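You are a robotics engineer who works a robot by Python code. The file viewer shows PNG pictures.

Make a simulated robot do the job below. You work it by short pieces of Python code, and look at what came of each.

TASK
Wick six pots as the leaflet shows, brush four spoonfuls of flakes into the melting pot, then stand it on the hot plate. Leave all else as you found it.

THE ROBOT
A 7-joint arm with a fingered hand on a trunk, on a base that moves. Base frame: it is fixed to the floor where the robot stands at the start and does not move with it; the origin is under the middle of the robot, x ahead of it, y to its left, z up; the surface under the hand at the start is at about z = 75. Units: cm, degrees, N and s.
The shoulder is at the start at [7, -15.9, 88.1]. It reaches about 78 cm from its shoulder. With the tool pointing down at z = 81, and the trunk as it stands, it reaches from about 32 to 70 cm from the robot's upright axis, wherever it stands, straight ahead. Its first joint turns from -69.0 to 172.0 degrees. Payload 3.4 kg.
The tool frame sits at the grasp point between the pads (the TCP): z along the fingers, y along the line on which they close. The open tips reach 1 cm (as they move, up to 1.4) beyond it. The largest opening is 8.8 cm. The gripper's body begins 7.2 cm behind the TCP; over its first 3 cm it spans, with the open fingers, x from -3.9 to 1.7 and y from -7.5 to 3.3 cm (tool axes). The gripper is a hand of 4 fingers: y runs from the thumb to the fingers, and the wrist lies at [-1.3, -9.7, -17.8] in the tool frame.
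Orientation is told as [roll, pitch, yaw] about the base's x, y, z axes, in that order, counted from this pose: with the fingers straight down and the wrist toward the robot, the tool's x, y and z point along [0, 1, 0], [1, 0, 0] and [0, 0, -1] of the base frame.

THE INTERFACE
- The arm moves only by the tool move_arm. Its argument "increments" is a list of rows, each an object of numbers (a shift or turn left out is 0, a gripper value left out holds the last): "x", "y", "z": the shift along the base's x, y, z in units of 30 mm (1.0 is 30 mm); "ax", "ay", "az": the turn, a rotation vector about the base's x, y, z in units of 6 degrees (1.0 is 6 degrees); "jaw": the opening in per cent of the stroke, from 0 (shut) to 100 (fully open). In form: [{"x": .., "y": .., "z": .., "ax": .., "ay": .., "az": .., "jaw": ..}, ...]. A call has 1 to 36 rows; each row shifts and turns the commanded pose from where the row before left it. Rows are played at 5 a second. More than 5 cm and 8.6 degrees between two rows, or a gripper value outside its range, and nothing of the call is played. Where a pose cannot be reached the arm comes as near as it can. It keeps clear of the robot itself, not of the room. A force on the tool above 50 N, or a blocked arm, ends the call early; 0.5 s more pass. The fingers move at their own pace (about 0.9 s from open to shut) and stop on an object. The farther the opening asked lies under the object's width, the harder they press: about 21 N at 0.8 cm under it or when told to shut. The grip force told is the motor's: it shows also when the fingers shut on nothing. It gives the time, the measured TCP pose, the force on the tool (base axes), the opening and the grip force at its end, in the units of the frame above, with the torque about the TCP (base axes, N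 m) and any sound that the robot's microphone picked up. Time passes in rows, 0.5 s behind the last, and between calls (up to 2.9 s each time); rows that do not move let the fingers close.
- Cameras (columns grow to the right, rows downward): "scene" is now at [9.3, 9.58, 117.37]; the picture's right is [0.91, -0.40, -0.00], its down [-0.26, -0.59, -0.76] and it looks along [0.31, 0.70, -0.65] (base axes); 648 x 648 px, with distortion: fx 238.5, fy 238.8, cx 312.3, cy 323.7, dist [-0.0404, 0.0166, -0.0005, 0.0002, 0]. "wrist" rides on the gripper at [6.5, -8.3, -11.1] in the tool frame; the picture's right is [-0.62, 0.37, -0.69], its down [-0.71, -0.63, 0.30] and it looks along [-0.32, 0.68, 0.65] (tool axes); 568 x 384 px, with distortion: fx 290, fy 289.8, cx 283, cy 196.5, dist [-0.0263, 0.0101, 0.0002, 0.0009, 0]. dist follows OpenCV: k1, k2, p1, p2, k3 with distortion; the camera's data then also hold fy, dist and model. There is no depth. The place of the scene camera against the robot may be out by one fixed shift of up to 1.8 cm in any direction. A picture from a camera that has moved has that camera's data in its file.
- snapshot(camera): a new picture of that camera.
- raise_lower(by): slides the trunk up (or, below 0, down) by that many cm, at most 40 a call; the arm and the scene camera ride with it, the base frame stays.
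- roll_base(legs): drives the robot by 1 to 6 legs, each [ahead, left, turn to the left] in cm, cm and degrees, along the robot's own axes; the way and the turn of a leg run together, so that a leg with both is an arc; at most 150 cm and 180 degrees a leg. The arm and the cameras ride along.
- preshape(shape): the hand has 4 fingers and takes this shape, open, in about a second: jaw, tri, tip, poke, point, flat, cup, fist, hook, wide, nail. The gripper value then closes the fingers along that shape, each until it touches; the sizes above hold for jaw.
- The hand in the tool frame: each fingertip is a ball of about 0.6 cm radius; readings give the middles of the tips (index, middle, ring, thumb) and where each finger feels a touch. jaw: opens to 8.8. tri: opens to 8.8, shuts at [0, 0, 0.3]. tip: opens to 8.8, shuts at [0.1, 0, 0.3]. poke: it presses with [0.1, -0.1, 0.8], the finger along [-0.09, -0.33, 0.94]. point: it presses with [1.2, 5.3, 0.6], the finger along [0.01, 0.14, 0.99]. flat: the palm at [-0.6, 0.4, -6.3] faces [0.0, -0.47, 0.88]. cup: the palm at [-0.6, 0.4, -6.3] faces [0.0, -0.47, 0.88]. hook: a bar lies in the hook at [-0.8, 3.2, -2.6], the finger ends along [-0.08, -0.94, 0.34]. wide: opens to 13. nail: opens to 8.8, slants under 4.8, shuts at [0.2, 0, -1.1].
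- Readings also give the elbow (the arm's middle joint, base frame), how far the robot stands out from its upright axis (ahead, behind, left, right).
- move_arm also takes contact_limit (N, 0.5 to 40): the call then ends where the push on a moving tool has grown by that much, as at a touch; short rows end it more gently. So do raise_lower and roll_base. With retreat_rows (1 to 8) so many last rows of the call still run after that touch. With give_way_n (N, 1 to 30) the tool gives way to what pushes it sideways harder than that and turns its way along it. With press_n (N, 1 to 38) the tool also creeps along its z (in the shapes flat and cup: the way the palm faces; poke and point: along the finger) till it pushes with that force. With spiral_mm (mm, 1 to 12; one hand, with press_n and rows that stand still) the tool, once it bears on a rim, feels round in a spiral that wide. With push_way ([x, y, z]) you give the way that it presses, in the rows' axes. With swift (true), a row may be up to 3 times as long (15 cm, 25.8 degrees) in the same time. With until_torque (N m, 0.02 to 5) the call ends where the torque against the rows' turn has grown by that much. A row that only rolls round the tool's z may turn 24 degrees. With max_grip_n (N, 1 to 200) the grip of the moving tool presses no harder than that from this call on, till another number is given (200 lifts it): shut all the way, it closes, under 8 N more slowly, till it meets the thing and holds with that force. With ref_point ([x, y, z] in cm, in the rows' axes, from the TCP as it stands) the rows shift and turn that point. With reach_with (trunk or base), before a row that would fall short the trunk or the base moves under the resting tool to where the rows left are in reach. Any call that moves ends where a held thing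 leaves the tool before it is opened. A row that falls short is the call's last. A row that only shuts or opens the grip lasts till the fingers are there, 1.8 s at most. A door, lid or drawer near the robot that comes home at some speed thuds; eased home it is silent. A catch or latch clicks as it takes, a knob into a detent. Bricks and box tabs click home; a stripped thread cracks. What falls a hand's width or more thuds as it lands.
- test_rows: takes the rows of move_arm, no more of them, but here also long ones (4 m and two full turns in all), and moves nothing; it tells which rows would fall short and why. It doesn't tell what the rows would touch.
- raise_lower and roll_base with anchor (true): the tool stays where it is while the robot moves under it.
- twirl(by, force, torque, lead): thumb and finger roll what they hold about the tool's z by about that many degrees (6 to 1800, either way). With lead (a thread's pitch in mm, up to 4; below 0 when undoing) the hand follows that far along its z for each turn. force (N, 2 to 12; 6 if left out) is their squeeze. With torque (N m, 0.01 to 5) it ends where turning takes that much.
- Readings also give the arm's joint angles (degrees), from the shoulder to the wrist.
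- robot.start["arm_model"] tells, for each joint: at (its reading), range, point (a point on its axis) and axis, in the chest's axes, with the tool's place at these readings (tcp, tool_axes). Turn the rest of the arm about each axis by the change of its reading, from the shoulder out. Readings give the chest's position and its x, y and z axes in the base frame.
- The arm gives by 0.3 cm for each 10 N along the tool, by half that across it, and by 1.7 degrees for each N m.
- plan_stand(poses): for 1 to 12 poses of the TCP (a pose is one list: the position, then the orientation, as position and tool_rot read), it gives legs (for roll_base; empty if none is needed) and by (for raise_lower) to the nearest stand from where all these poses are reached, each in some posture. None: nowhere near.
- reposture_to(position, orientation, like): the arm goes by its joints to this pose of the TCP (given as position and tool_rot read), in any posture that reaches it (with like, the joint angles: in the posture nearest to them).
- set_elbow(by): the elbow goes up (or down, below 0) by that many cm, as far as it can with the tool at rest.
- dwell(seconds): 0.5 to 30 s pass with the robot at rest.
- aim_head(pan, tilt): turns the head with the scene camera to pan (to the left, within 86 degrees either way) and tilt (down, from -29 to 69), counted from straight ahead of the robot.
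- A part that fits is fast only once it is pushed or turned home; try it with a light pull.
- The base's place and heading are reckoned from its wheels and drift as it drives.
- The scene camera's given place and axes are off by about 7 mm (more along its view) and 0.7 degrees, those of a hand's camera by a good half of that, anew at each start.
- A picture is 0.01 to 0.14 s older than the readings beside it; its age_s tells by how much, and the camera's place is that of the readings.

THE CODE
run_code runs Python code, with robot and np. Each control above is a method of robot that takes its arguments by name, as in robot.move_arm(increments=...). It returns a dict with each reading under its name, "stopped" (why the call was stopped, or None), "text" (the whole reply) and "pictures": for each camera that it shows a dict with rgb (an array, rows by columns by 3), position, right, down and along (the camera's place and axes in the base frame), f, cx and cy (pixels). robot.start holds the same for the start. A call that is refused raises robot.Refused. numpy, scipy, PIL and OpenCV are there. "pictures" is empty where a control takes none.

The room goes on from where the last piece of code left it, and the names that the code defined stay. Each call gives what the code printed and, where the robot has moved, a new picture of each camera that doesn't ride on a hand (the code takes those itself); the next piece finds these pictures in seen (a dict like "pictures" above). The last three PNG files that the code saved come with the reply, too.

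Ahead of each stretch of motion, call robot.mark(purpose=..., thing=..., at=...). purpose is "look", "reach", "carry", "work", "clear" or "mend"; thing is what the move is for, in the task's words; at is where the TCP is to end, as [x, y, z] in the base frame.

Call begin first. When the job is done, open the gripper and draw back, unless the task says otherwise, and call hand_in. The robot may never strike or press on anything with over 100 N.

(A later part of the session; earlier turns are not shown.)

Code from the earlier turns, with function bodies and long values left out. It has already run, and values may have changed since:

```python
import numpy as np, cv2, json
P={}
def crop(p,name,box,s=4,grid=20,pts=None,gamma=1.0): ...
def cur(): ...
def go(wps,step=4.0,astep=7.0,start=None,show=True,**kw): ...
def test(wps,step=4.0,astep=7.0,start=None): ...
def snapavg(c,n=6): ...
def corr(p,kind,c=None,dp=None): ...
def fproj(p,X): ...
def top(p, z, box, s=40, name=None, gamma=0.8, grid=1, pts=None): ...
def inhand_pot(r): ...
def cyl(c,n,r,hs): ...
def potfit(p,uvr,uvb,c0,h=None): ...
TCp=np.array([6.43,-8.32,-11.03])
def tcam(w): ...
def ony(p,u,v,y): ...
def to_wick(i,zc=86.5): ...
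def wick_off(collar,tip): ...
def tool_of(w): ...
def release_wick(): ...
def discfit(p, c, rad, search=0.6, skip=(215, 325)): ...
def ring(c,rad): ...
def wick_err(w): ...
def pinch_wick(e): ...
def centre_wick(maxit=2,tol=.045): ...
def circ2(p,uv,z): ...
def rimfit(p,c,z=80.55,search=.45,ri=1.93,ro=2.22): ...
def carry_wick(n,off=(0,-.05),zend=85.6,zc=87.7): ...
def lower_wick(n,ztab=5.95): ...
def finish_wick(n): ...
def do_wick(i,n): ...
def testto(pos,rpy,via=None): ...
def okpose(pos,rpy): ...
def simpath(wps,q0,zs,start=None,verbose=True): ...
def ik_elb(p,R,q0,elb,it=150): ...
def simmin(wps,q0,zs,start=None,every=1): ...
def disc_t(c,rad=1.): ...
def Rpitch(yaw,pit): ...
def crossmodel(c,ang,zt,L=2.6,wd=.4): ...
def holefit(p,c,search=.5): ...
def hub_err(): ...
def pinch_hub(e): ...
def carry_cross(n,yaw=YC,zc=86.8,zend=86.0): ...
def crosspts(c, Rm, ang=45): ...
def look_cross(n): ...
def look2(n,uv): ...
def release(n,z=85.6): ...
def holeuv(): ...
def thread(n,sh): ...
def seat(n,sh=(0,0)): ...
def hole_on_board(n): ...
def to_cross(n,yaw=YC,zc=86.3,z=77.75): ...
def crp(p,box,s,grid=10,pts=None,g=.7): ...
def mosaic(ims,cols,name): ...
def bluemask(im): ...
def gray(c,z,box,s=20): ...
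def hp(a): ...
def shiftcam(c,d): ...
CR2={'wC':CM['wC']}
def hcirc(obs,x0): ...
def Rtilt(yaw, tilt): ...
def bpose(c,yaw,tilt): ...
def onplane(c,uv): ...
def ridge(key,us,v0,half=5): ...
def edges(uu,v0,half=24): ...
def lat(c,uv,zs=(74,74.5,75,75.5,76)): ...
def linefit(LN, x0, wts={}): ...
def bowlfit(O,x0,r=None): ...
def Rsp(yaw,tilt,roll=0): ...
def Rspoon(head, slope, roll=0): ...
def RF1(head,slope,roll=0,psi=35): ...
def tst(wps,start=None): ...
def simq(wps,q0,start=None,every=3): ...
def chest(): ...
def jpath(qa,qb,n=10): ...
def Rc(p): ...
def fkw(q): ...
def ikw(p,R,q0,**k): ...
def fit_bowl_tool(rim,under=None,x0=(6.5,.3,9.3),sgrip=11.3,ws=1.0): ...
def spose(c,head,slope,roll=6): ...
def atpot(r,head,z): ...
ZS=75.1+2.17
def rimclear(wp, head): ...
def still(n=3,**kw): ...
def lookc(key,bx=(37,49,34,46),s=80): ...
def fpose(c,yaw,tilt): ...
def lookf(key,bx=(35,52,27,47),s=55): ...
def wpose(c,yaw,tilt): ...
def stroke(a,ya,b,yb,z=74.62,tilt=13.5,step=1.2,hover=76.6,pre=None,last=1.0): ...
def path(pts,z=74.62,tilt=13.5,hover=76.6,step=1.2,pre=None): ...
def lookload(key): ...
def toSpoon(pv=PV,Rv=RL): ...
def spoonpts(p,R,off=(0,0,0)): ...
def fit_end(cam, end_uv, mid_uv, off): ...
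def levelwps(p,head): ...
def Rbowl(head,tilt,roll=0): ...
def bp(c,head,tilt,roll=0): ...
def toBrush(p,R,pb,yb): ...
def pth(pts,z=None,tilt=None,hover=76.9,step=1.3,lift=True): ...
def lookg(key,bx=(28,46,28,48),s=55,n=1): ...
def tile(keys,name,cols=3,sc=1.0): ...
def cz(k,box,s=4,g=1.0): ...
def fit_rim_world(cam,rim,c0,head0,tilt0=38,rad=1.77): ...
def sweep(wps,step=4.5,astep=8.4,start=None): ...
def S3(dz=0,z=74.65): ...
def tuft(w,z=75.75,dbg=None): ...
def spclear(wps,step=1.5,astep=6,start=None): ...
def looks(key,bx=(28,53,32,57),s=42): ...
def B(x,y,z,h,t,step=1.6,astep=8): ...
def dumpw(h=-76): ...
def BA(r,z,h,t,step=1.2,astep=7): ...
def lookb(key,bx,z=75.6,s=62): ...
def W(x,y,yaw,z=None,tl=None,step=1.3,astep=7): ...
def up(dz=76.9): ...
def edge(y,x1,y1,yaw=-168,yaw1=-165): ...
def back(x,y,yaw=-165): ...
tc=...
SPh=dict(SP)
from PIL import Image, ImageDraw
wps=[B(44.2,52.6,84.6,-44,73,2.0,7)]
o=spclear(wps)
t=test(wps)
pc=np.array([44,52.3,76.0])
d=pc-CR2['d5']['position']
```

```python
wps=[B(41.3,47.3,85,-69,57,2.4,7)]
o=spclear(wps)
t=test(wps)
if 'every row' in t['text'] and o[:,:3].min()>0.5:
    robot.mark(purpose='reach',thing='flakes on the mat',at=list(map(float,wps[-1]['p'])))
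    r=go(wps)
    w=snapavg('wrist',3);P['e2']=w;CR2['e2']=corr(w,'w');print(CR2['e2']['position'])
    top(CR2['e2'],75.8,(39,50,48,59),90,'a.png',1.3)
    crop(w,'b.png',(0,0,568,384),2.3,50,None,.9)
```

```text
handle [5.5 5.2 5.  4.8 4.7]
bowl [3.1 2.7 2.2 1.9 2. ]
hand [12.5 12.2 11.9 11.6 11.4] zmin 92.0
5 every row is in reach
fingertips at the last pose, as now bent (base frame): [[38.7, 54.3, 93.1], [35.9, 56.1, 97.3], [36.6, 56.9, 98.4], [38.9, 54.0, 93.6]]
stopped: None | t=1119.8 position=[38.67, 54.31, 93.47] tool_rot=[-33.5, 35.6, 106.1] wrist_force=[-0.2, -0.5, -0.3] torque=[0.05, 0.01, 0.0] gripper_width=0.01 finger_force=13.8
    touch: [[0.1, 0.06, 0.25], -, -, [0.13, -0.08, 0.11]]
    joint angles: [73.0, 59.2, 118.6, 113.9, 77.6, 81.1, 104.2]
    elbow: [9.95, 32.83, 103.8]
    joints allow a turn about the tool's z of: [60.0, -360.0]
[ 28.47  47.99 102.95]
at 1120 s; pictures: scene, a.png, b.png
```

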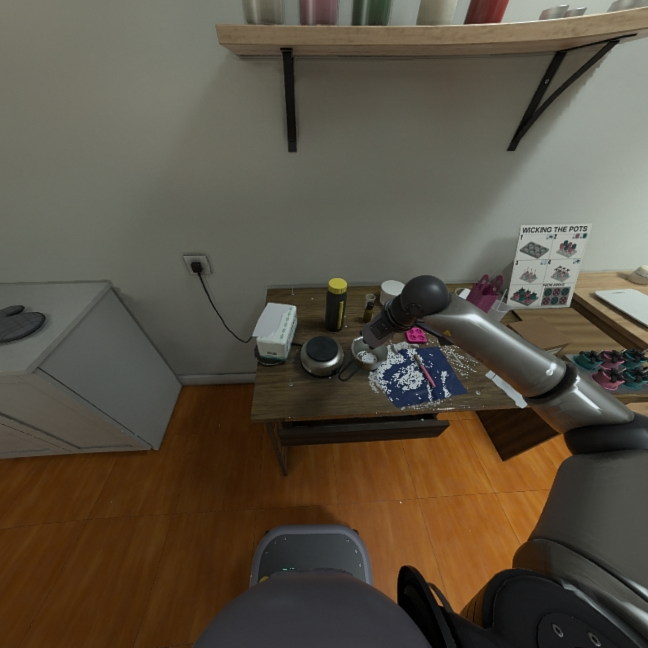

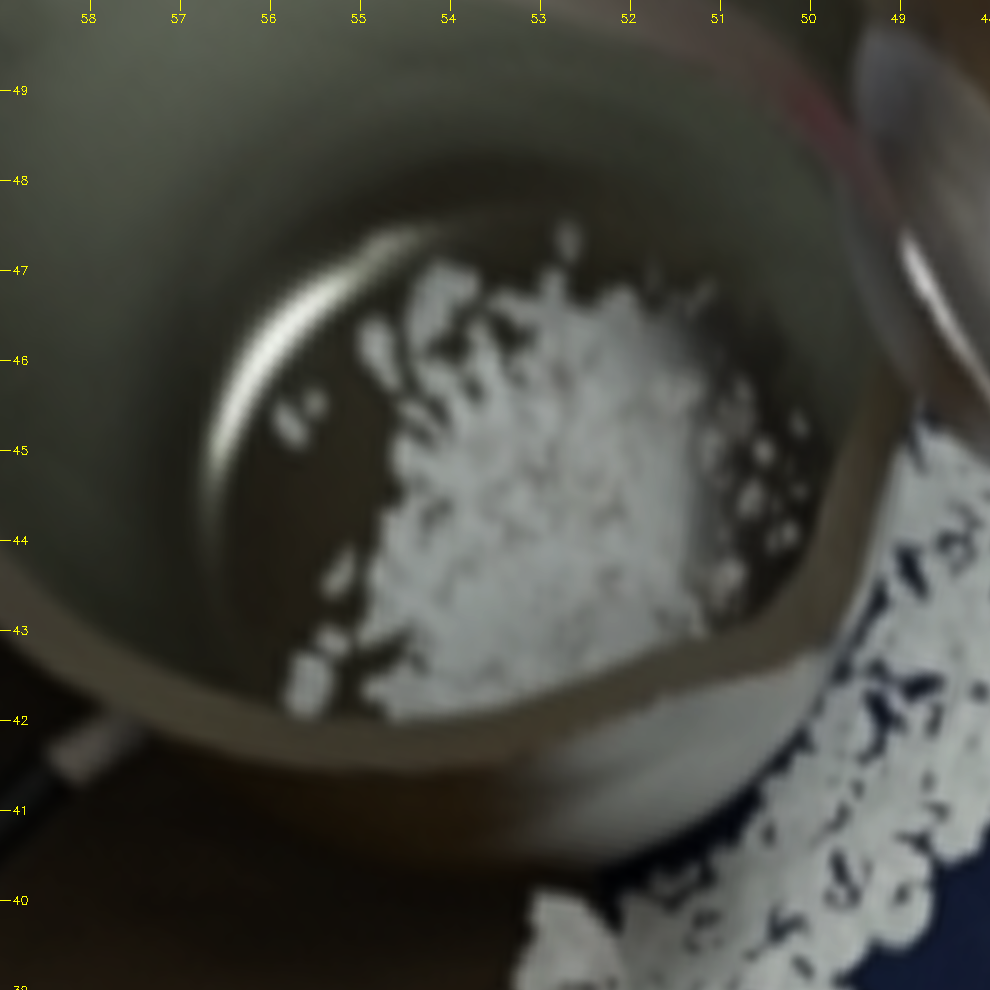

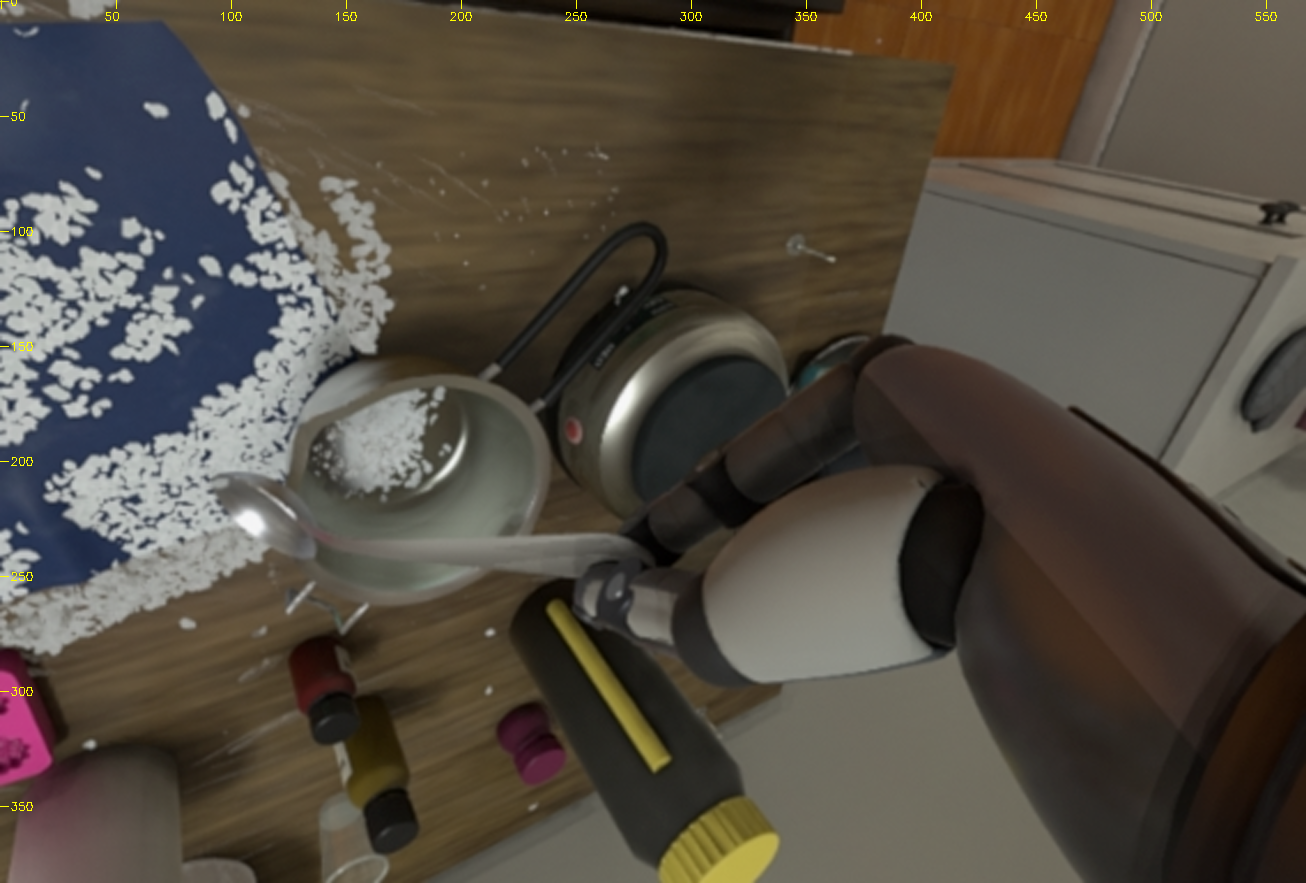

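```python
from scipy import ndimage as ndi
sc=30
def rimg(k,z=75.4):
    im=top(CR2[k],z,(37,51,46,60),sc,None,1.0,0).astype(np.float32).mean(2)
    return im
A=rimg('e1');Bm=rimg('e2');Dm=rimg('d5')
def hp(a): 
    l=np.log(a+10);return ndi.gaussian_filter(l,1.2)-ndi.gaussian_filter(l,6)
A_,B_,D_=hp(A),hp(Bm),hp(Dm)
def match(a,b,x,y,hw=14,rg=20):
    X=int((60-y)*sc);Y=int((51-x)*sc)
    t=a[Y-hw:Y+hw+1,X-hw:X+hw+1];s_=b[Y-hw-rg:Y+hw+rg+1,X-hw-rg:X+hw+rg+1]
    m=cv2.matchTemplate(s_,t,cv2.TM_CCOEFF_NORMED);i,j=np.unravel_index(m.argmax(),m.shape)
    if 0<i<m.shape[0]-1 and 0<j<m.shape[1]-1:
        di=.5*(m[i-1,j]-m[i+1,j])/(m[i-1,j]-2*m[i,j]+m[i+1,j]);dj=.5*(m[i,j-1]-m[i,j+1])/(m[i,j-1]-2*m[i,j]+m[i,j+1])
    else: di=dj=0
    return -(i+di-rg)/sc,-(j+dj-rg)/sc,m.max()
def slope(k,x,y): d=np.array([x,y,75.4])-CR2[k]['position'];return d[:2]/-d[2]
for nm,pts in [('mat',[(39.8,51.3),(39,50),(41,49),(42,48.7),(39.5,52.5),(43.5,48.3)]),('floor',[(42.8,55.4),(43.8,55.2),(46.8,54),(46.3,54.6),(47.2,52.8)])]:
    for x,y in pts:
        dx,dy,c=match(A_,B_,x,y);e=slope('e2',x,y)-slope('e1',x,y)
        print(nm,x,y,'d',round(dx,2),round(dy,2),'c',round(c,2),'h',round((dx*e[0]+dy*e[1])/(e@e),2),'perp',round((dx*-e[1]+dy*e[0])/np.linalg.norm(e),2))
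for x in np.arange(46.5,42.4,-.5):
    row=[]
    for y in np.arange(54.5,50.4,-.5):
        dx,dy,c=match(A_,B_,x,y);e=slope('e2',x,y)-slope('e1',x,y)
        row.append(f"{(dx*e[0]+dy*e[1])/(e@e):5.2f}/{(dx*-e[1]+dy*e[0])/np.linalg.norm(e):4.2f}/{int(c*10)}")
    print(x,' '.join(row))
Image.fromarray(np.clip(np.hstack([A_,B_,D_])*900+128,0,255).astype(np.uint8)).save('a.png')
```

```text
mat 39.8 51.3 d -0.0 0.17 c 0.89 h -0.25 perp 0.15
mat 39 50 d -0.01 0.14 c 0.93 h -0.25 perp 0.12
mat 41 49 d -0.06 0.18 c 0.78 h -0.43 perp 0.13
mat 42 48.7 d -0.04 0.17 c 0.95 h -0.37 perp 0.13
mat 39.5 52.5 d -0.04 0.18 c 0.93 h -0.4 perp 0.15
mat 43.5 48.3 d -0.28 -0.22 c 0.41 h -0.51 perp -0.32
floor 42.8 55.4 d 0.01 0.17 c 0.96 h -0.23 perp 0.16
floor 43.8 55.2 d 0.0 0.17 c 0.96 h -0.25 perp 0.15
floor 46.8 54 d 0.0 0.16 c 0.94 h -0.23 perp 0.15
floor 46.3 54.6 d -0.02 0.16 c 0.94 h -0.3 perp 0.14
floor 47.2 52.8 d 0.03 0.15 c 0.92 h -0.13 perp 0.15
46.5 -0.31/0.14/9 -0.23/0.15/9 -0.18/0.14/9 -0.19/0.13/9 -0.07/0.15/8  0.01/0.13/8 -0.02/0.13/7 -0.02/0.15/6 -0.69/-0.29/7
46.0 -0.30/0.15/8 -0.24/0.13/9 -0.20/0.13/9 -0.15/0.15/7  0.33/0.15/6 -0.87/-0.47/5  0.30/0.14/8  0.54/0.11/7  0.53/0.11/7
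45.5 -0.23/0.18/7 -0.25/0.13/9 -0.17/0.12/9 -0.01/0.15/5  0.91/0.86/7  0.96/0.90/5  0.52/0.17/7 -0.20/-0.08/5  0.01/0.10/7
45.0 -0.25/0.16/9 -0.21/0.16/8 -0.01/0.19/7 -1.15/0.53/6  1.04/0.11/5  0.96/0.90/4 -1.26/0.16/5  1.29/-0.38/5 -0.03/0.14/5
44.5 -0.29/0.16/9 -0.18/0.15/8 -0.06/0.20/6 -1.19/0.56/5 -0.03/0.10/5 -0.13/0.11/7 -1.69/0.08/6 -2.17/-0.07/5 -2.28/-0.07/5
44.0 -0.25/0.15/9 -0.14/0.16/7  0.07/0.17/6  0.28/0.14/4  0.38/0.13/6  0.42/0.14/6  1.05/0.30/6  0.41/0.14/8  0.22/0.13/4
43.5 -0.32/0.14/9 -0.29/0.10/7 -0.17/0.16/5  2.08/-0.43/4  0.46/0.13/7  0.56/0.15/6  0.94/0.36/6  0.44/0.17/8  0.36/0.11/6
43.0 -0.21/0.13/9 -0.12/0.13/7  0.42/0.14/5  1.48/0.08/3  2.36/0.06/4  2.31/0.09/5  0.98/0.43/5  0.37/0.18/5  0.48/0.14/5
42.5 -0.21/0.14/8 -2.77/0.32/5  0.21/-0.72/4  0.67/0.85/3 -2.08/0.05/4 -2.81/0.20/4 -0.27/-0.79/3 -1.01/-0.87/4 -1.01/-0.87/5
at 1120 s; pictures: a.png
```

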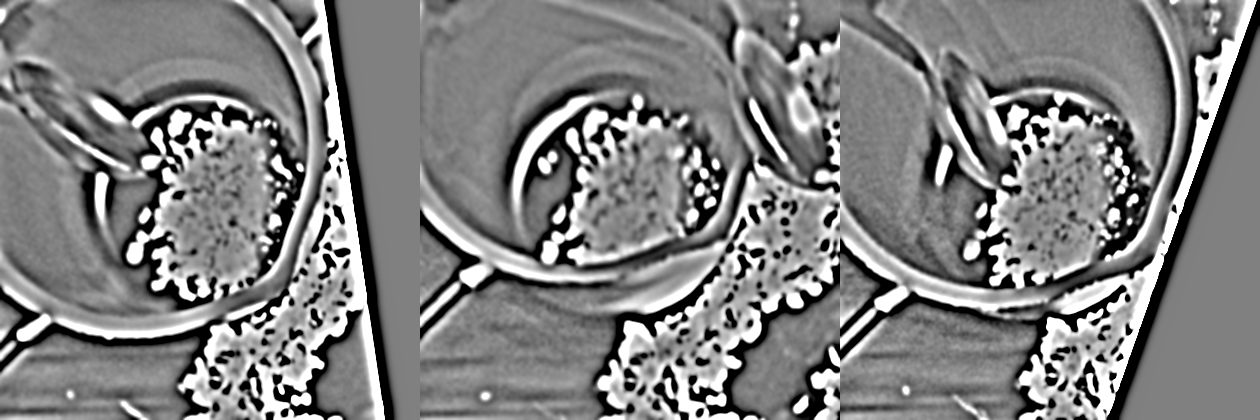

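```python
hs=np.arange(-.5,1.6,.05)
def rz(k,z,off=(0,0)):
    im=top(CR2[k],z,(37+off[0],51+off[0],46+off[1],60+off[1]),sc,None,1.0,0).astype(np.float32).mean(2)
    l=np.log(im+10);h_=ndi.gaussian_filter(l,1.0)-ndi.gaussian_filter(l,4)
    return h_/np.sqrt(ndi.gaussian_filter(h_**2,6)+1e-5)
# offset of d5 against e1 from floor flakes
offs={'e2':(0.0,0.165)}
dd=[match(hp(rimg('e1')),hp(rimg('d5')),x,y) for x,y in [(42.8,55.4),(43.8,55.2),(46.8,54),(47.2,52.8)]];print(np.round(dd,2))
offs['d5']=tuple(np.mean(dd,0)[:2])
vol=[]
for h in hs:
    a=rz('e1',75.4+h);b=rz('e2',75.4+h,offs['e2']);d=rz('d5',75.4+h,offs['d5'])
    vol.append(ndi.gaussian_filter(a*b+.6*a*d+.6*b*d,11))
vol=np.array(vol);H=hs[vol.argmax(0)]
for x in np.arange(47,41.4,-.5):
    print(x,' '.join(f"{H[int((51-x)*sc),int((60-y)*sc)]:5.2f}" for y in np.arange(55,49.9,-.5)))
```

```text
[[0.09 0.11 0.93]
 [0.15 0.11 0.94]
 [0.15 0.09 0.83]
 [0.14 0.11 0.96]]
47.0 -0.20 -0.00  0.05  0.05  0.10  0.15  0.25  0.25  0.30  0.45  0.30
46.5 -0.10 -0.00 -0.00  0.10  0.15  0.25  0.40  0.35  0.30  0.35  0.50
46.0 -0.05 -0.00  0.05  0.15  0.25  0.35  0.45  0.45  0.35  0.45  0.65
45.5 -0.20 -0.05  0.10  0.25  0.40  0.60  0.60  0.60  0.55  0.50  0.35
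45.0 -0.40 -0.05  0.10  0.25  0.45  0.75  0.85  0.75  0.60  0.30  0.35
44.5 -0.35 -0.05  0.15  0.35  0.55  0.90  0.20  0.30  0.35  0.35  0.40
44.0 -0.10  0.15  0.20  0.40  0.55  0.60  0.45  0.55  0.45  0.45  0.30
43.5 -0.05  0.10  0.15  0.30  0.50  0.60  0.65  0.65  0.50  0.55  0.30
43.0 -0.05  0.05  0.15  0.25  0.35  0.55  0.80  0.70  0.60  0.65 -0.25
42.5  0.10  0.15  0.15  0.35  0.45  0.60  1.05  1.10  0.65  0.70 -0.10
42.0  0.35  0.20  0.05  0.25  0.40  0.35  0.35  0.45  0.70  0.95 -0.10
41.5  0.45  0.60  0.20  0.20  0.15  0.25  0.60  0.60 -0.10 -0.10 -0.05
at 1120 s; pictures: none, as the robot has not moved
```

```python
ks=[k for k in P if k.endswith('s') and P[k]['rgb'].shape[0]==648][-10:];print(ks)
tl=[]
for k in ['r20s','d3s','d4s','d5s']:
    c=CR2.get(k) or corr(P[k],'s')
    im=top(c,75.2,(28,53,27,55),14,None,1.0,0).astype(float)
    lin=(im/255)**2.2
    g=lin[...,0]
    lo=np.percentile(g[250:300,300:370],30);hi=np.percentile(g[100:220,60:200],92)
    f=np.clip((g-lo)/(hi-lo),0,1)
    Y,X=np.mgrid[:f.shape[0],:f.shape[1]];x=53-Y/14;y=55-X/14
    m=(x>30)&(x<48)&(y>29)&(y<51)&(np.hypot(x-48.5,y-52)>6.6)
    print(k,round(lo,3),round(hi,3),'white area',round((f*m).sum()/196,1))
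    tl.append((f*(.4+.6*m)*255).astype(np.uint8))
Image.fromarray(np.vstack([np.hstack(tl[:2]),np.hstack(tl[2:])])).resize((1176,1050)).save('a.png')
```

```text
['n1s', 'n2s', 'q2s', 'q17s', 'r20s', 'l3s', 'd3s', 'l4s', 'd4s', 'd5s']
r20s 0.013 0.364 white area 89.1
d3s 0.013 0.41 white area 96.9
d4s 0.013 0.399 white area 91.4
d5s 0.013 0.394 white area 85.8
at 1120 s; pictures: a.png
```

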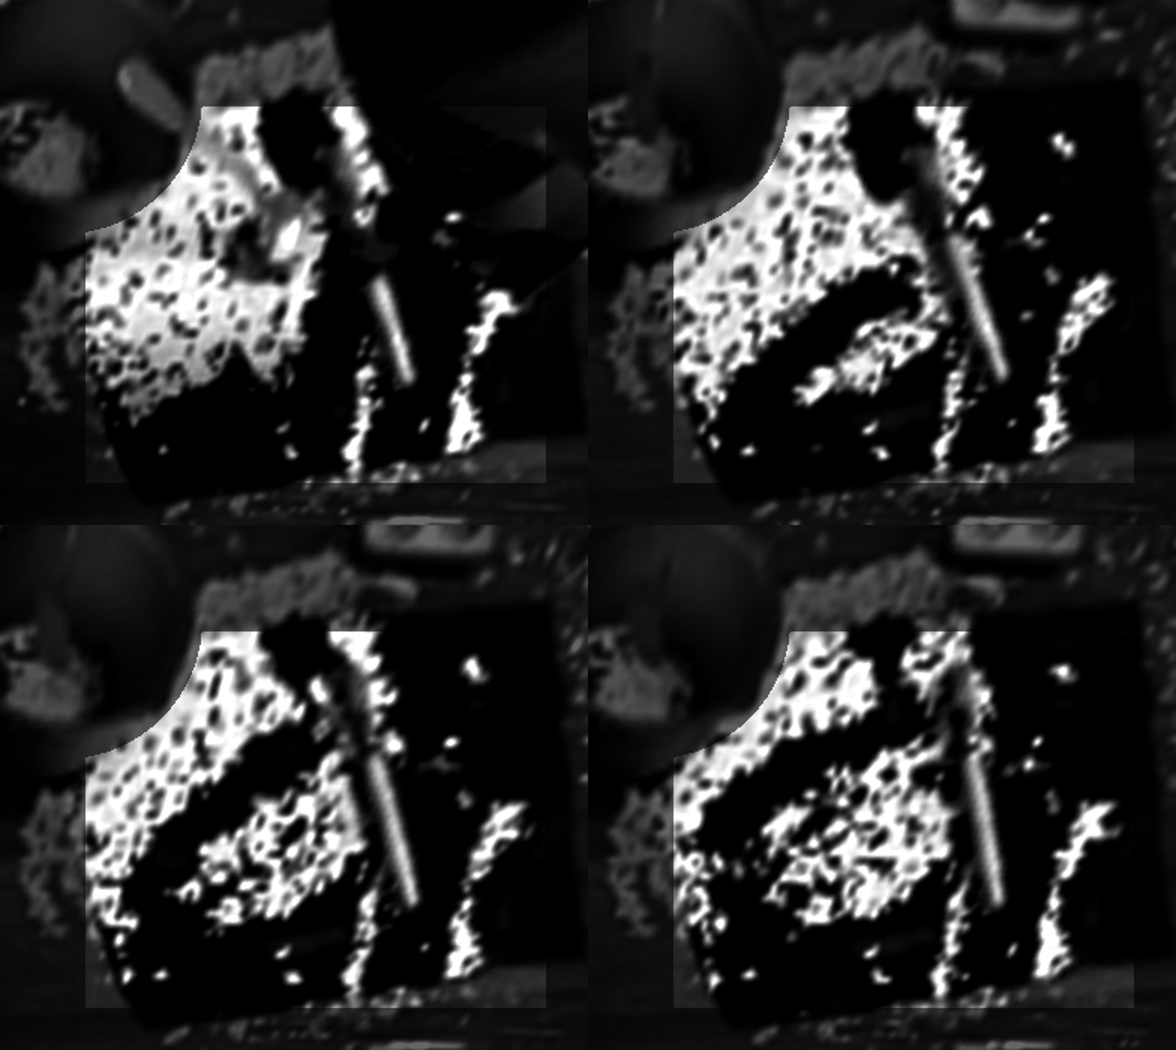

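```python
top(CR2['e2'],75.15,(30,53,36,57),46,'a.png',.9)
top(CR2['l5'],75.8,(36,52,33,49),55,'b.png',.9)
```

```text
at 1120 s; pictures: a.png, b.png
```

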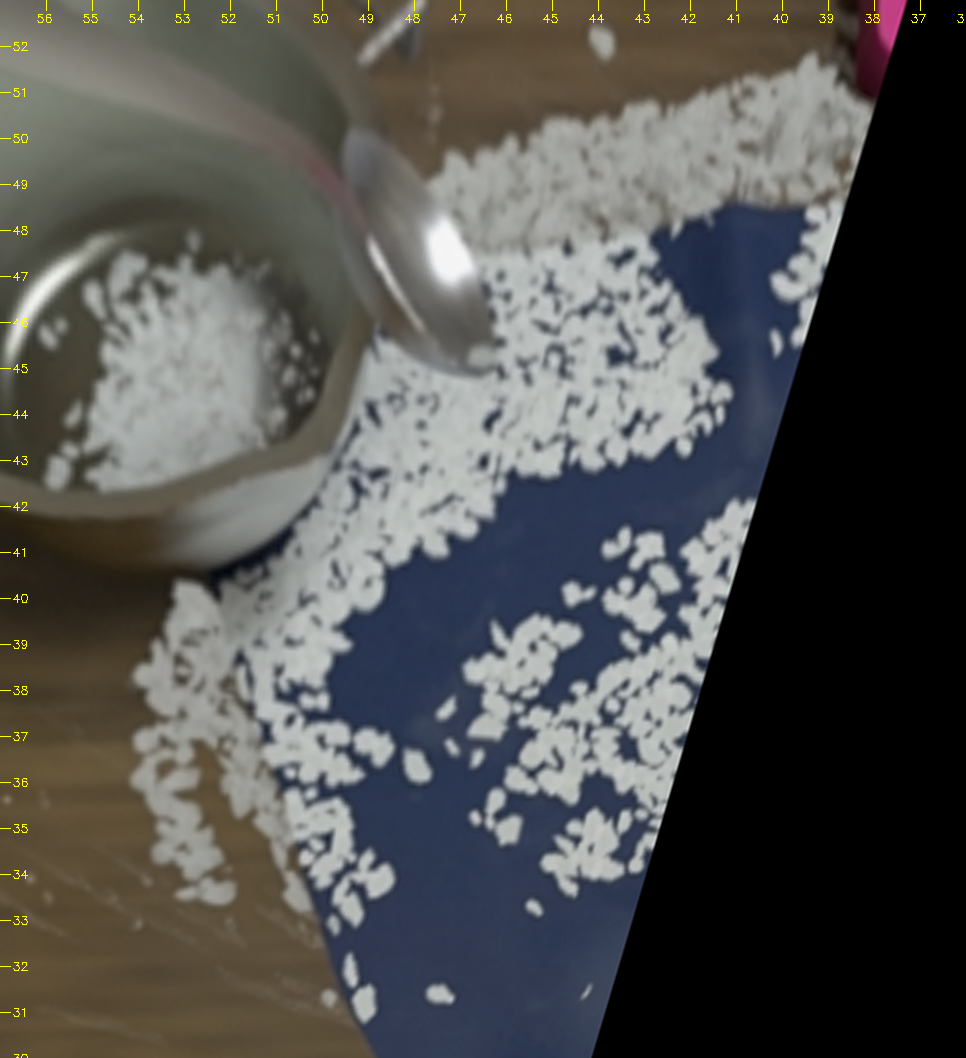

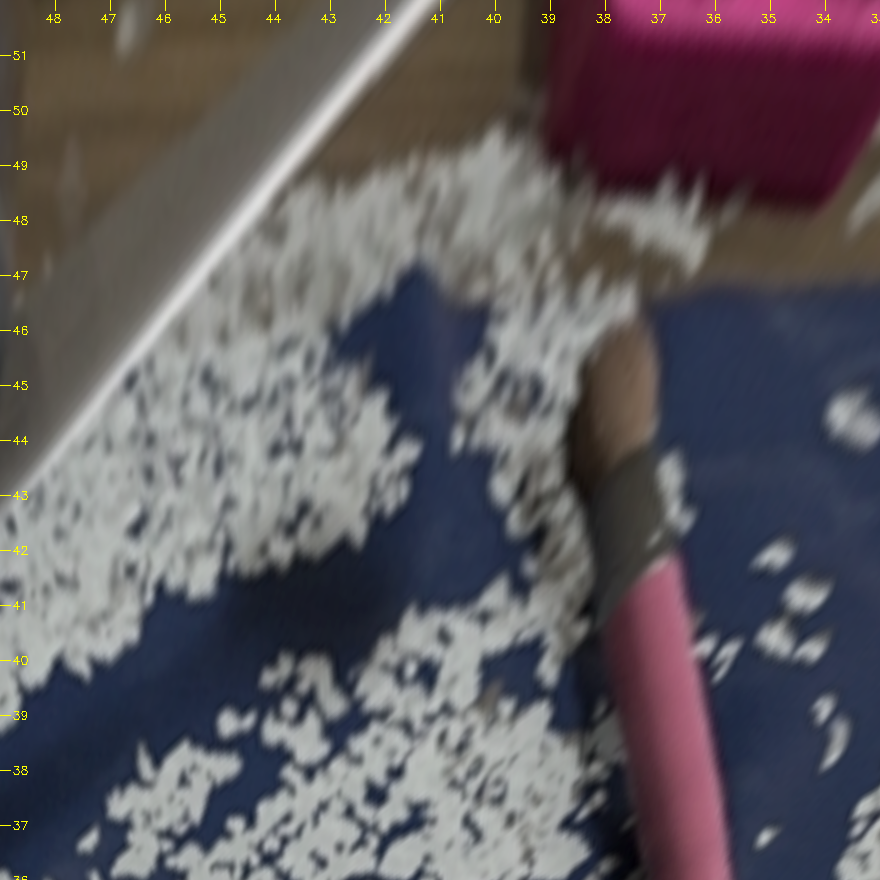

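```python
zc=ZS-.35
wA=[B(38.0,49.8,82.3,-50,51,2.4,7),B(37.9,50.6,ZS+.7,-42,49,2.4,7),B(38.2,50.5,zc,-41,49,.6)]
wB=[B(41.5,47.4,zc,-41,48,2),B(43.6,45.2,zc,-48,49,1.6),B(44.6,42.9,zc,-63,49,1.3),B(44.7,41,zc,-73,48,1.0),B(44.6,38.9,zc,-71,47,1.0),B(44.55,39.0,zc,-66,37,1,6),B(44.4,39.2,zc+.15,-60,24,2,7),B(44.0,39.6,79.2,-58,10,2,7.5),B(43.3,39.9,82.2,-58,-2,2.5,8)]
o=spclear(wA+wB);print(len(o))
```

```text
handle [ 4.   3.5  3.3  3.3  2.7  3.4  3.3  3.2  2.5  2.   1.5  0.8  0.2 -0.3 -0.2 -0.   0.3  0.8  1.2  1.7  2.1  2.7  2.2  1.7  1.2  0.7  0.5  1.   1.3  1.7  1.7
  1.8]
bowl [1.3 0.7 0.5 0.9 1.  1.6 1.7 1.9 1.4 1.2 1.2 1.4 1.6 2.  2.6 3.1 3.7 4.6 5.5 6.1 6.8 7.5 7.6 7.6 7.6 7.7 7.7 7.7 7.5 7.  6.7 6.6]
hand [10.6  9.9  9.2  8.7  6.9  5.4  5.1  4.8  4.8  4.8  4.7  4.   3.3  2.8  2.4  2.2  2.3  2.3  2.2  2.   1.9  2.   1.4  0.8  0.3 -0.2  0.2  1.   1.4  1.9  1.9
  1.9] zmin 75.7
32
at 1120 s; pictures: none, as the robot has not moved
```

```python
wA=[B(37.6,49.4,82.8,-50,51,2.4,7),B(37.7,50.6,ZS+.7,-42,49,2.4,7),B(38.2,50.5,zc,-41,49,.6)]
wB=[B(41.4,47.4,zc,-38,49,2),B(43.4,45.1,zc,-41,51,1.6),B(44.4,42.8,zc,-55,51,1.3),B(44.6,41,zc,-66,49,1.0),B(44.6,38.9,zc,-66,47,1.1),B(44.55,39.0,zc,-60,37,1,6),B(44.4,39.2,zc+.15,-55,24,2,7),B(44.0,39.6,79.2,-55,10,2,7.5),B(43.3,39.9,82.2,-57,-2,2.5,8)]
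o=spclear(wA+wB);print(len(o))
t=test(wA+wB)
if 'every row' in t['text'] and o[:,:3].min()>0.55:
    robot.mark(purpose='work',thing='flakes to make up four spoonfuls',at=list(map(float,wB[-1]['p'])))
    r=go(wA+wB)
    looks('l6')
```

```text
handle [4.2 3.8 3.8 4.  3.2 3.  3.6 3.4 3.2 2.5 2.1 1.6 1.1 0.7 0.4 0.5 0.7 1.  1.3 1.6 2.3 2.9 2.5 2.  1.7 1.3 1.8 2.  2.2 2.  1.9]
bowl [1.5 1.1 1.1 1.5 1.1 1.5 1.7 1.8 1.9 1.4 1.2 1.3 1.5 1.8 2.2 2.7 3.3 3.9 4.7 5.5 6.5 7.5 7.6 7.7 7.7 7.8 7.7 7.5 7.  6.7 6.6]
hand [10.8 10.2  9.7  9.4  8.   6.6  5.5  5.2  4.8  5.   5.2  5.1  4.5  4.   3.6  3.1  2.8  2.5  2.4  2.3  2.1  2.2  1.6  1.2  0.9  0.9  1.8  2.   2.3  2.2  2. ] zmin 75.7
31
31 every row is in reach
fingertips at the last pose, as now bent (base frame): [[37.4, 49.0, 79.8], [33.1, 52.1, 79.7], [33.2, 53.6, 79.8], [37.3, 49.2, 80.5]]
at 1120 s; pictures: scene
```

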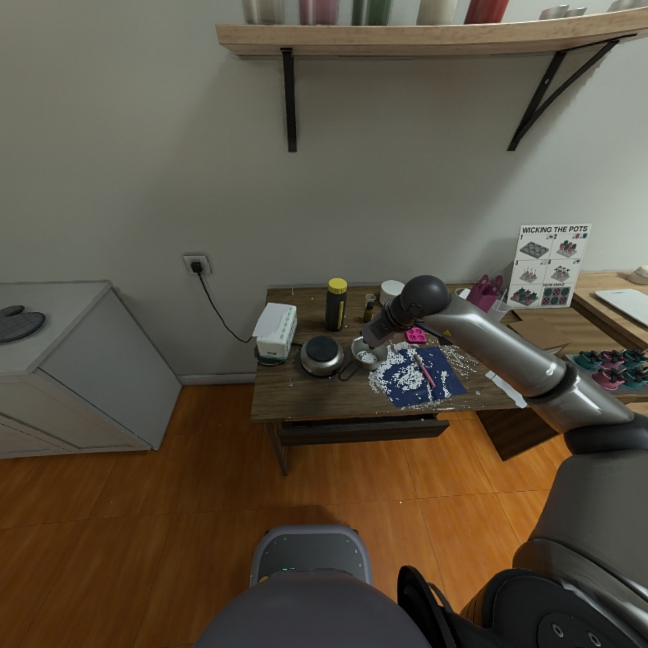

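```python
wB[1]=B(43.15,44.85,zc,-40,52,1.6);wB[2]=B(44.2,42.6,zc,-54,52,1.3)
o=spclear(wA+wB);print(len(o))
if o[:,:3].min()>0.65:
    robot.mark(purpose='work',thing='flakes to make up four spoonfuls',at=list(map(float,wB[-1]['p'])))
    r=go(wA+wB)
    looks('l6')
```

```text
handle [4.2 3.8 3.8 4.  3.2 3.  3.6 3.4 3.2 2.5 2.1 1.6 1.2 0.9 0.9 0.9 1.1 1.3 1.5 1.6 2.3 2.9 2.5 2.  1.7 1.3 1.8 2.  2.2 2.  1.9]
bowl [1.5 1.1 1.1 1.5 1.1 1.5 1.7 1.8 1.9 1.4 1.2 1.3 1.5 1.9 2.4 3.  3.5 4.1 4.8 5.5 6.5 7.5 7.6 7.7 7.7 7.8 7.7 7.5 7.  6.7 6.6]
hand [10.8 10.2  9.7  9.4  8.   6.6  5.5  5.2  4.8  5.   5.2  5.1  4.6  4.3  4.   3.4  3.   2.8  2.4  2.3  2.1  2.2  1.6  1.2  0.9  0.9  1.8  2.   2.3  2.2  2. ] zmin 75.7
31
stopped: None | t=1127.2 position=[36.98, 49.32, 79.95] tool_rot=[-174.1, 84.0, -20.6] wrist_force=[0.0, 1.0, -0.1] torque=[0.06, 0.01, 0.01] gripper_width=0.01 finger_force=6.5
    touch: [[0.29, 0.01, 0.29], -, -, [0.08, -0.11, 0.11]]
    joint angles: [50.8, 57.0, 93.2, 121.1, -3.4, 85.2, 103.8]
    elbow: [7.64, 33.92, 96.31]
    joints allow a turn about the tool's z of: [60.0, -50.0]
at 1127 s; pictures: scene, a.png, b.png, c.png
```

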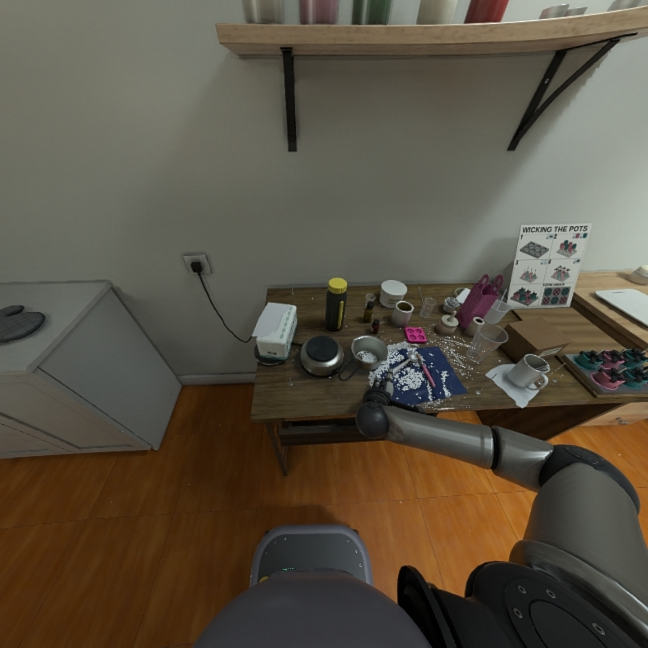

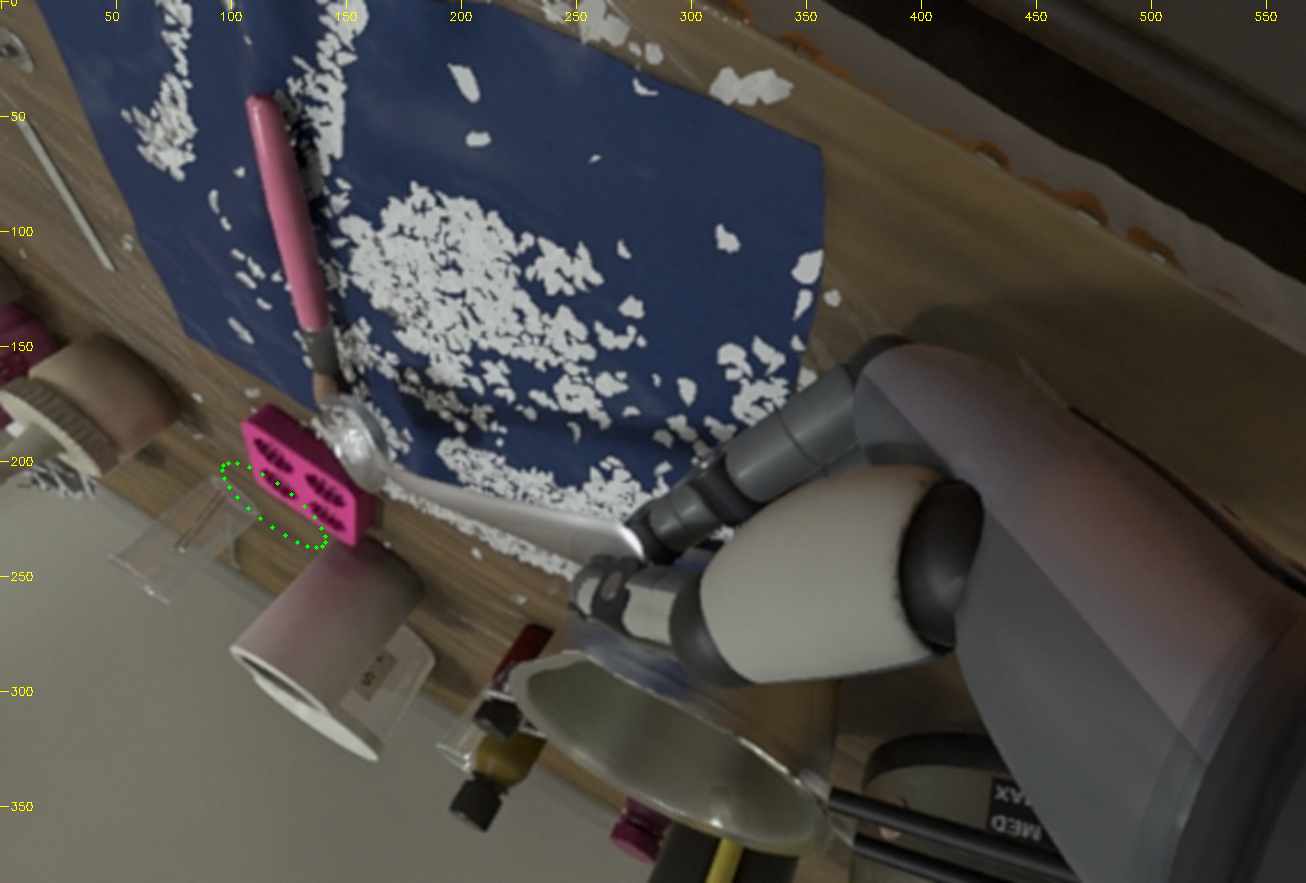

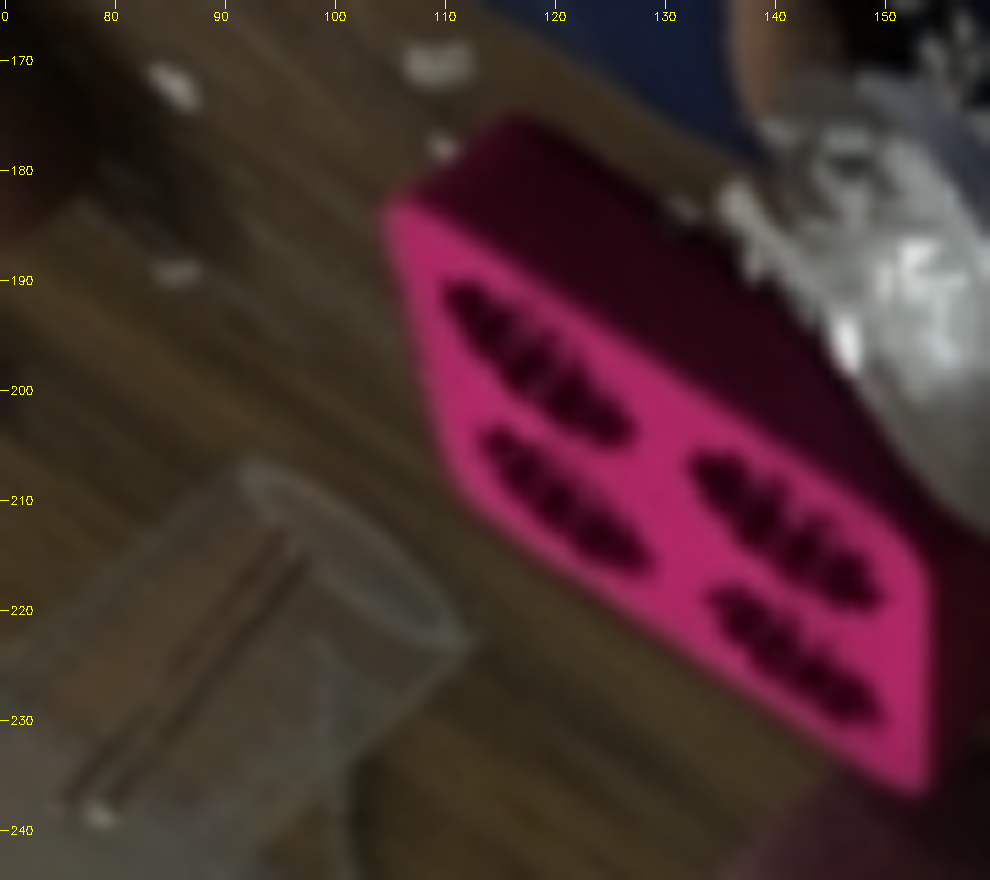

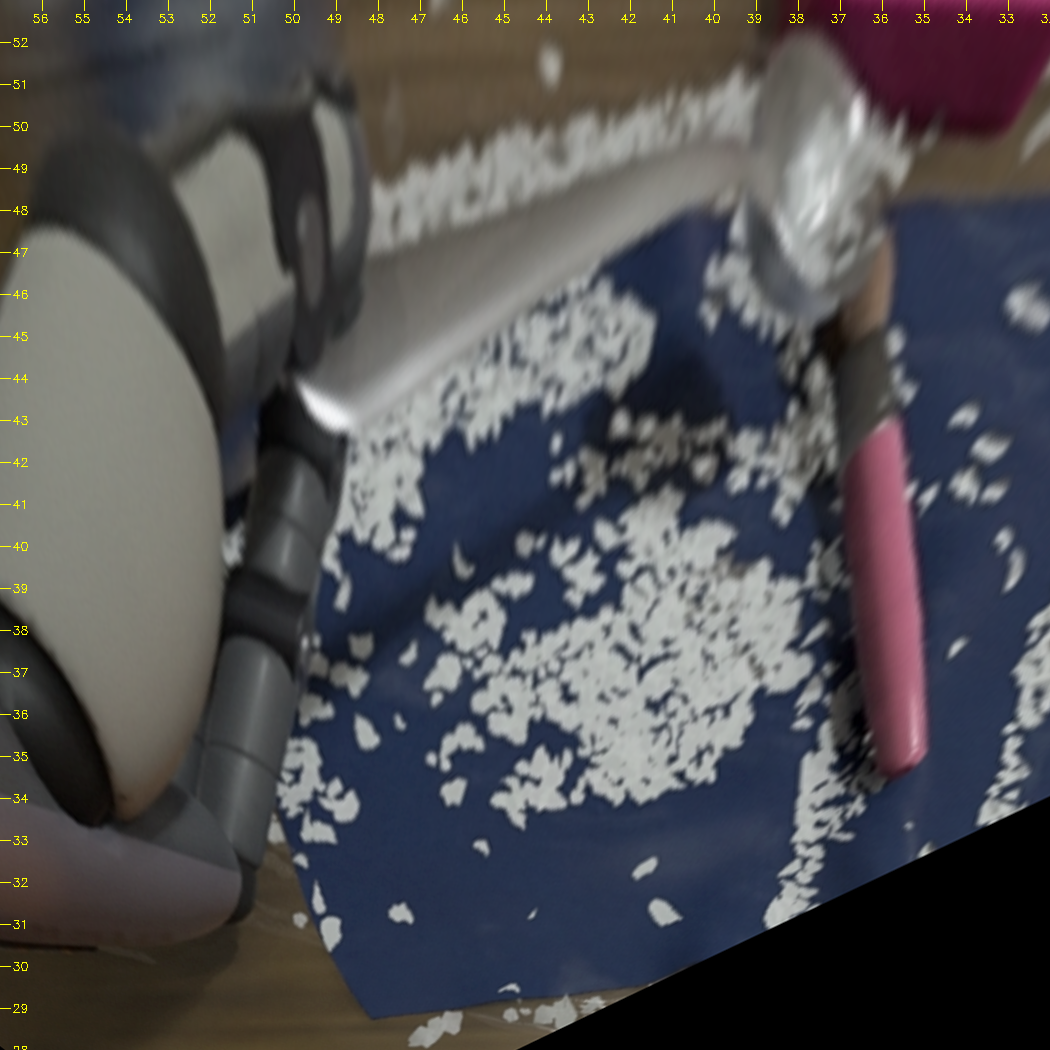

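```python
w=snapavg('wrist',1);P['l6b']=w;CR2['l6b']=corr(w,'w')
crop(w,'a.png',(80,140,320,290),5,10,fproj(tc,spoonpts([0,0,0],np.eye(3))[:24]),1.0)
crop(w,'b.png',(110,155,200,235),11,10,None,1.3)
```

```text
at 1130 s; pictures: a.png, b.png
```

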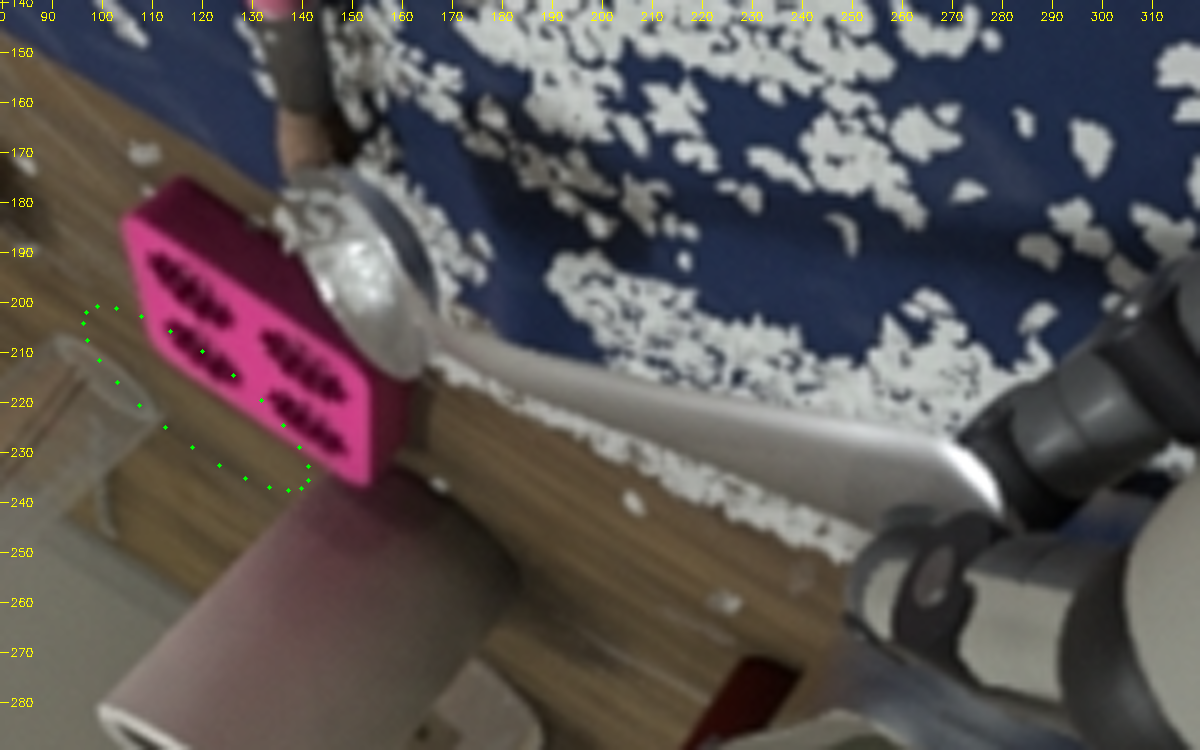

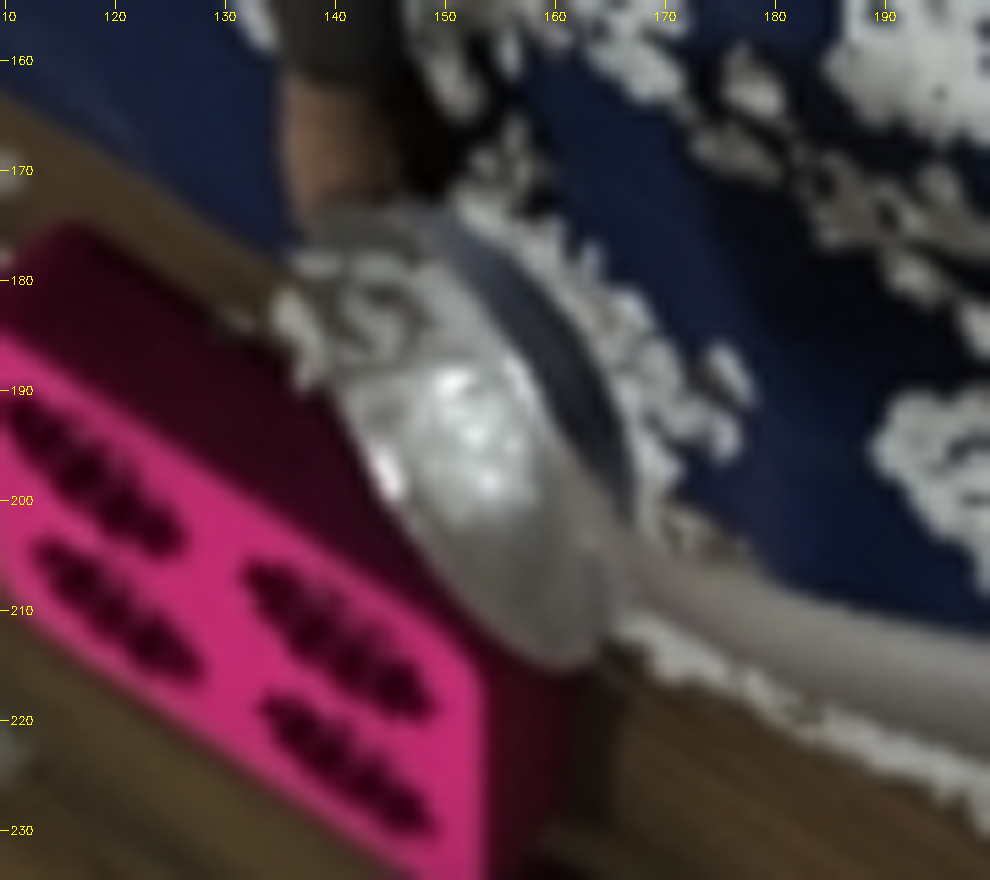

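```python
rim=[(137.3,176),(141,173.3),(146,173.7),(152,180),(157,188),(161,197),(164.5,206),(164,212),(160,215),(155,213),(149,206),(144,197),(140,188),(137.5,181)]
c_,n_=fit_bowl_tool(rim,sgrip=11.0)
p,R=cur()
print('world centre',p+R@c_,'normal',R@n_, 'nominal',p+R@SPh['cb'],R@SPh['nb'])
```

```text
centre [5.54 2.8  9.46] normal [ 0.31 -0.94  0.16] rms 0.4943822445474099 dist 11.069525696469823
world centre [43.21 40.05 78.09] normal [-0.09 -0.31  0.95] nominal [43.06 39.9  80.94] [-0.02  0.03  1.  ]
at 1130 s; pictures: none, as the robot has not moved
```

```python
SP=dict(cb=c_,nb=n_)
p,R=cur()
wps=[dict(p=list(p+[-.5,-.3,2.5]),R=R,step=1.5,astep=6),B(42.2,40.6,85.0,-57,6,2.0,5),B(42.4,44.5,87.8,-64,6,2.4,6),B(43.6,50.5,87.3,-70,8,2.2,6),B(44.4,53.4,86.2,-72,16,1.6,6),B(44.4,53.6,83.4,-72,36,1.5,7),B(44.4,53.8,81.3,-72,60,1.5,8),B(44.4,53.9,80.8,-72,80,1.5,8)]
o=spclear(wps);print(o[:,3].round(1))
SP=SPh;o2=spclear(wps);SP=dict(cb=c_,nb=n_)
```

```text
handle [2.4 3.  3.2 3.5 3.8 4.2 4.4 5.  5.8 5.6 5.4 5.7 5.5 5.4 5.2 4.9 4.4 3.9 3.3 3.1 2.9 2.6 2.7 2.9 3. ]
bowl [6.7 6.8 6.6 6.6 6.5 6.6 5.9 5.4 5.3 4.5 4.  3.9 4.2 4.3 4.7 4.7 4.1 3.4 2.8 2.5 2.2 1.9 1.8 1.8 1.6]
hand [2.2 2.7 3.  3.3 3.7 4.1 4.  2.6 2.1 2.  2.2 2.7 2.9 3.4 4.  4.9 5.5 6.1 6.6 7.2 7.8 8.4 8.8 9.2 9.7] zmin 76.9
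[76.9 78.1 78.7 79.  79.3 79.7 80.6 81.6 82.5 82.5 82.6 82.6 82.6 83.1 83.7 84.2 85.2 86.  86.5 87.3 88.1 88.7 89.2 89.7 90.3]
handle [2.5 3.3 3.5 3.9 4.2 4.6 5.1 5.6 6.3 6.  6.  5.9 6.  6.4 6.6 6.6 6.2 5.8 5.4 5.2 5.  4.9 5.  5.1 5.1]
bowl [6.9 7.4 7.4 7.4 7.4 7.6 7.3 7.3 7.6 7.1 6.8 6.7 6.9 7.  7.1 7.  6.2 5.4 4.7 4.  3.4 3.1 2.8 2.7 2.6]
hand [2.2 2.7 3.  3.3 3.7 4.1 4.  2.6 2.1 2.  2.2 2.7 2.9 3.4 4.  4.9 5.5 6.1 6.6 7.2 7.8 8.4 8.8 9.2 9.7] zmin 76.9
at 1130 s; pictures: none, as the robot has not moved
```

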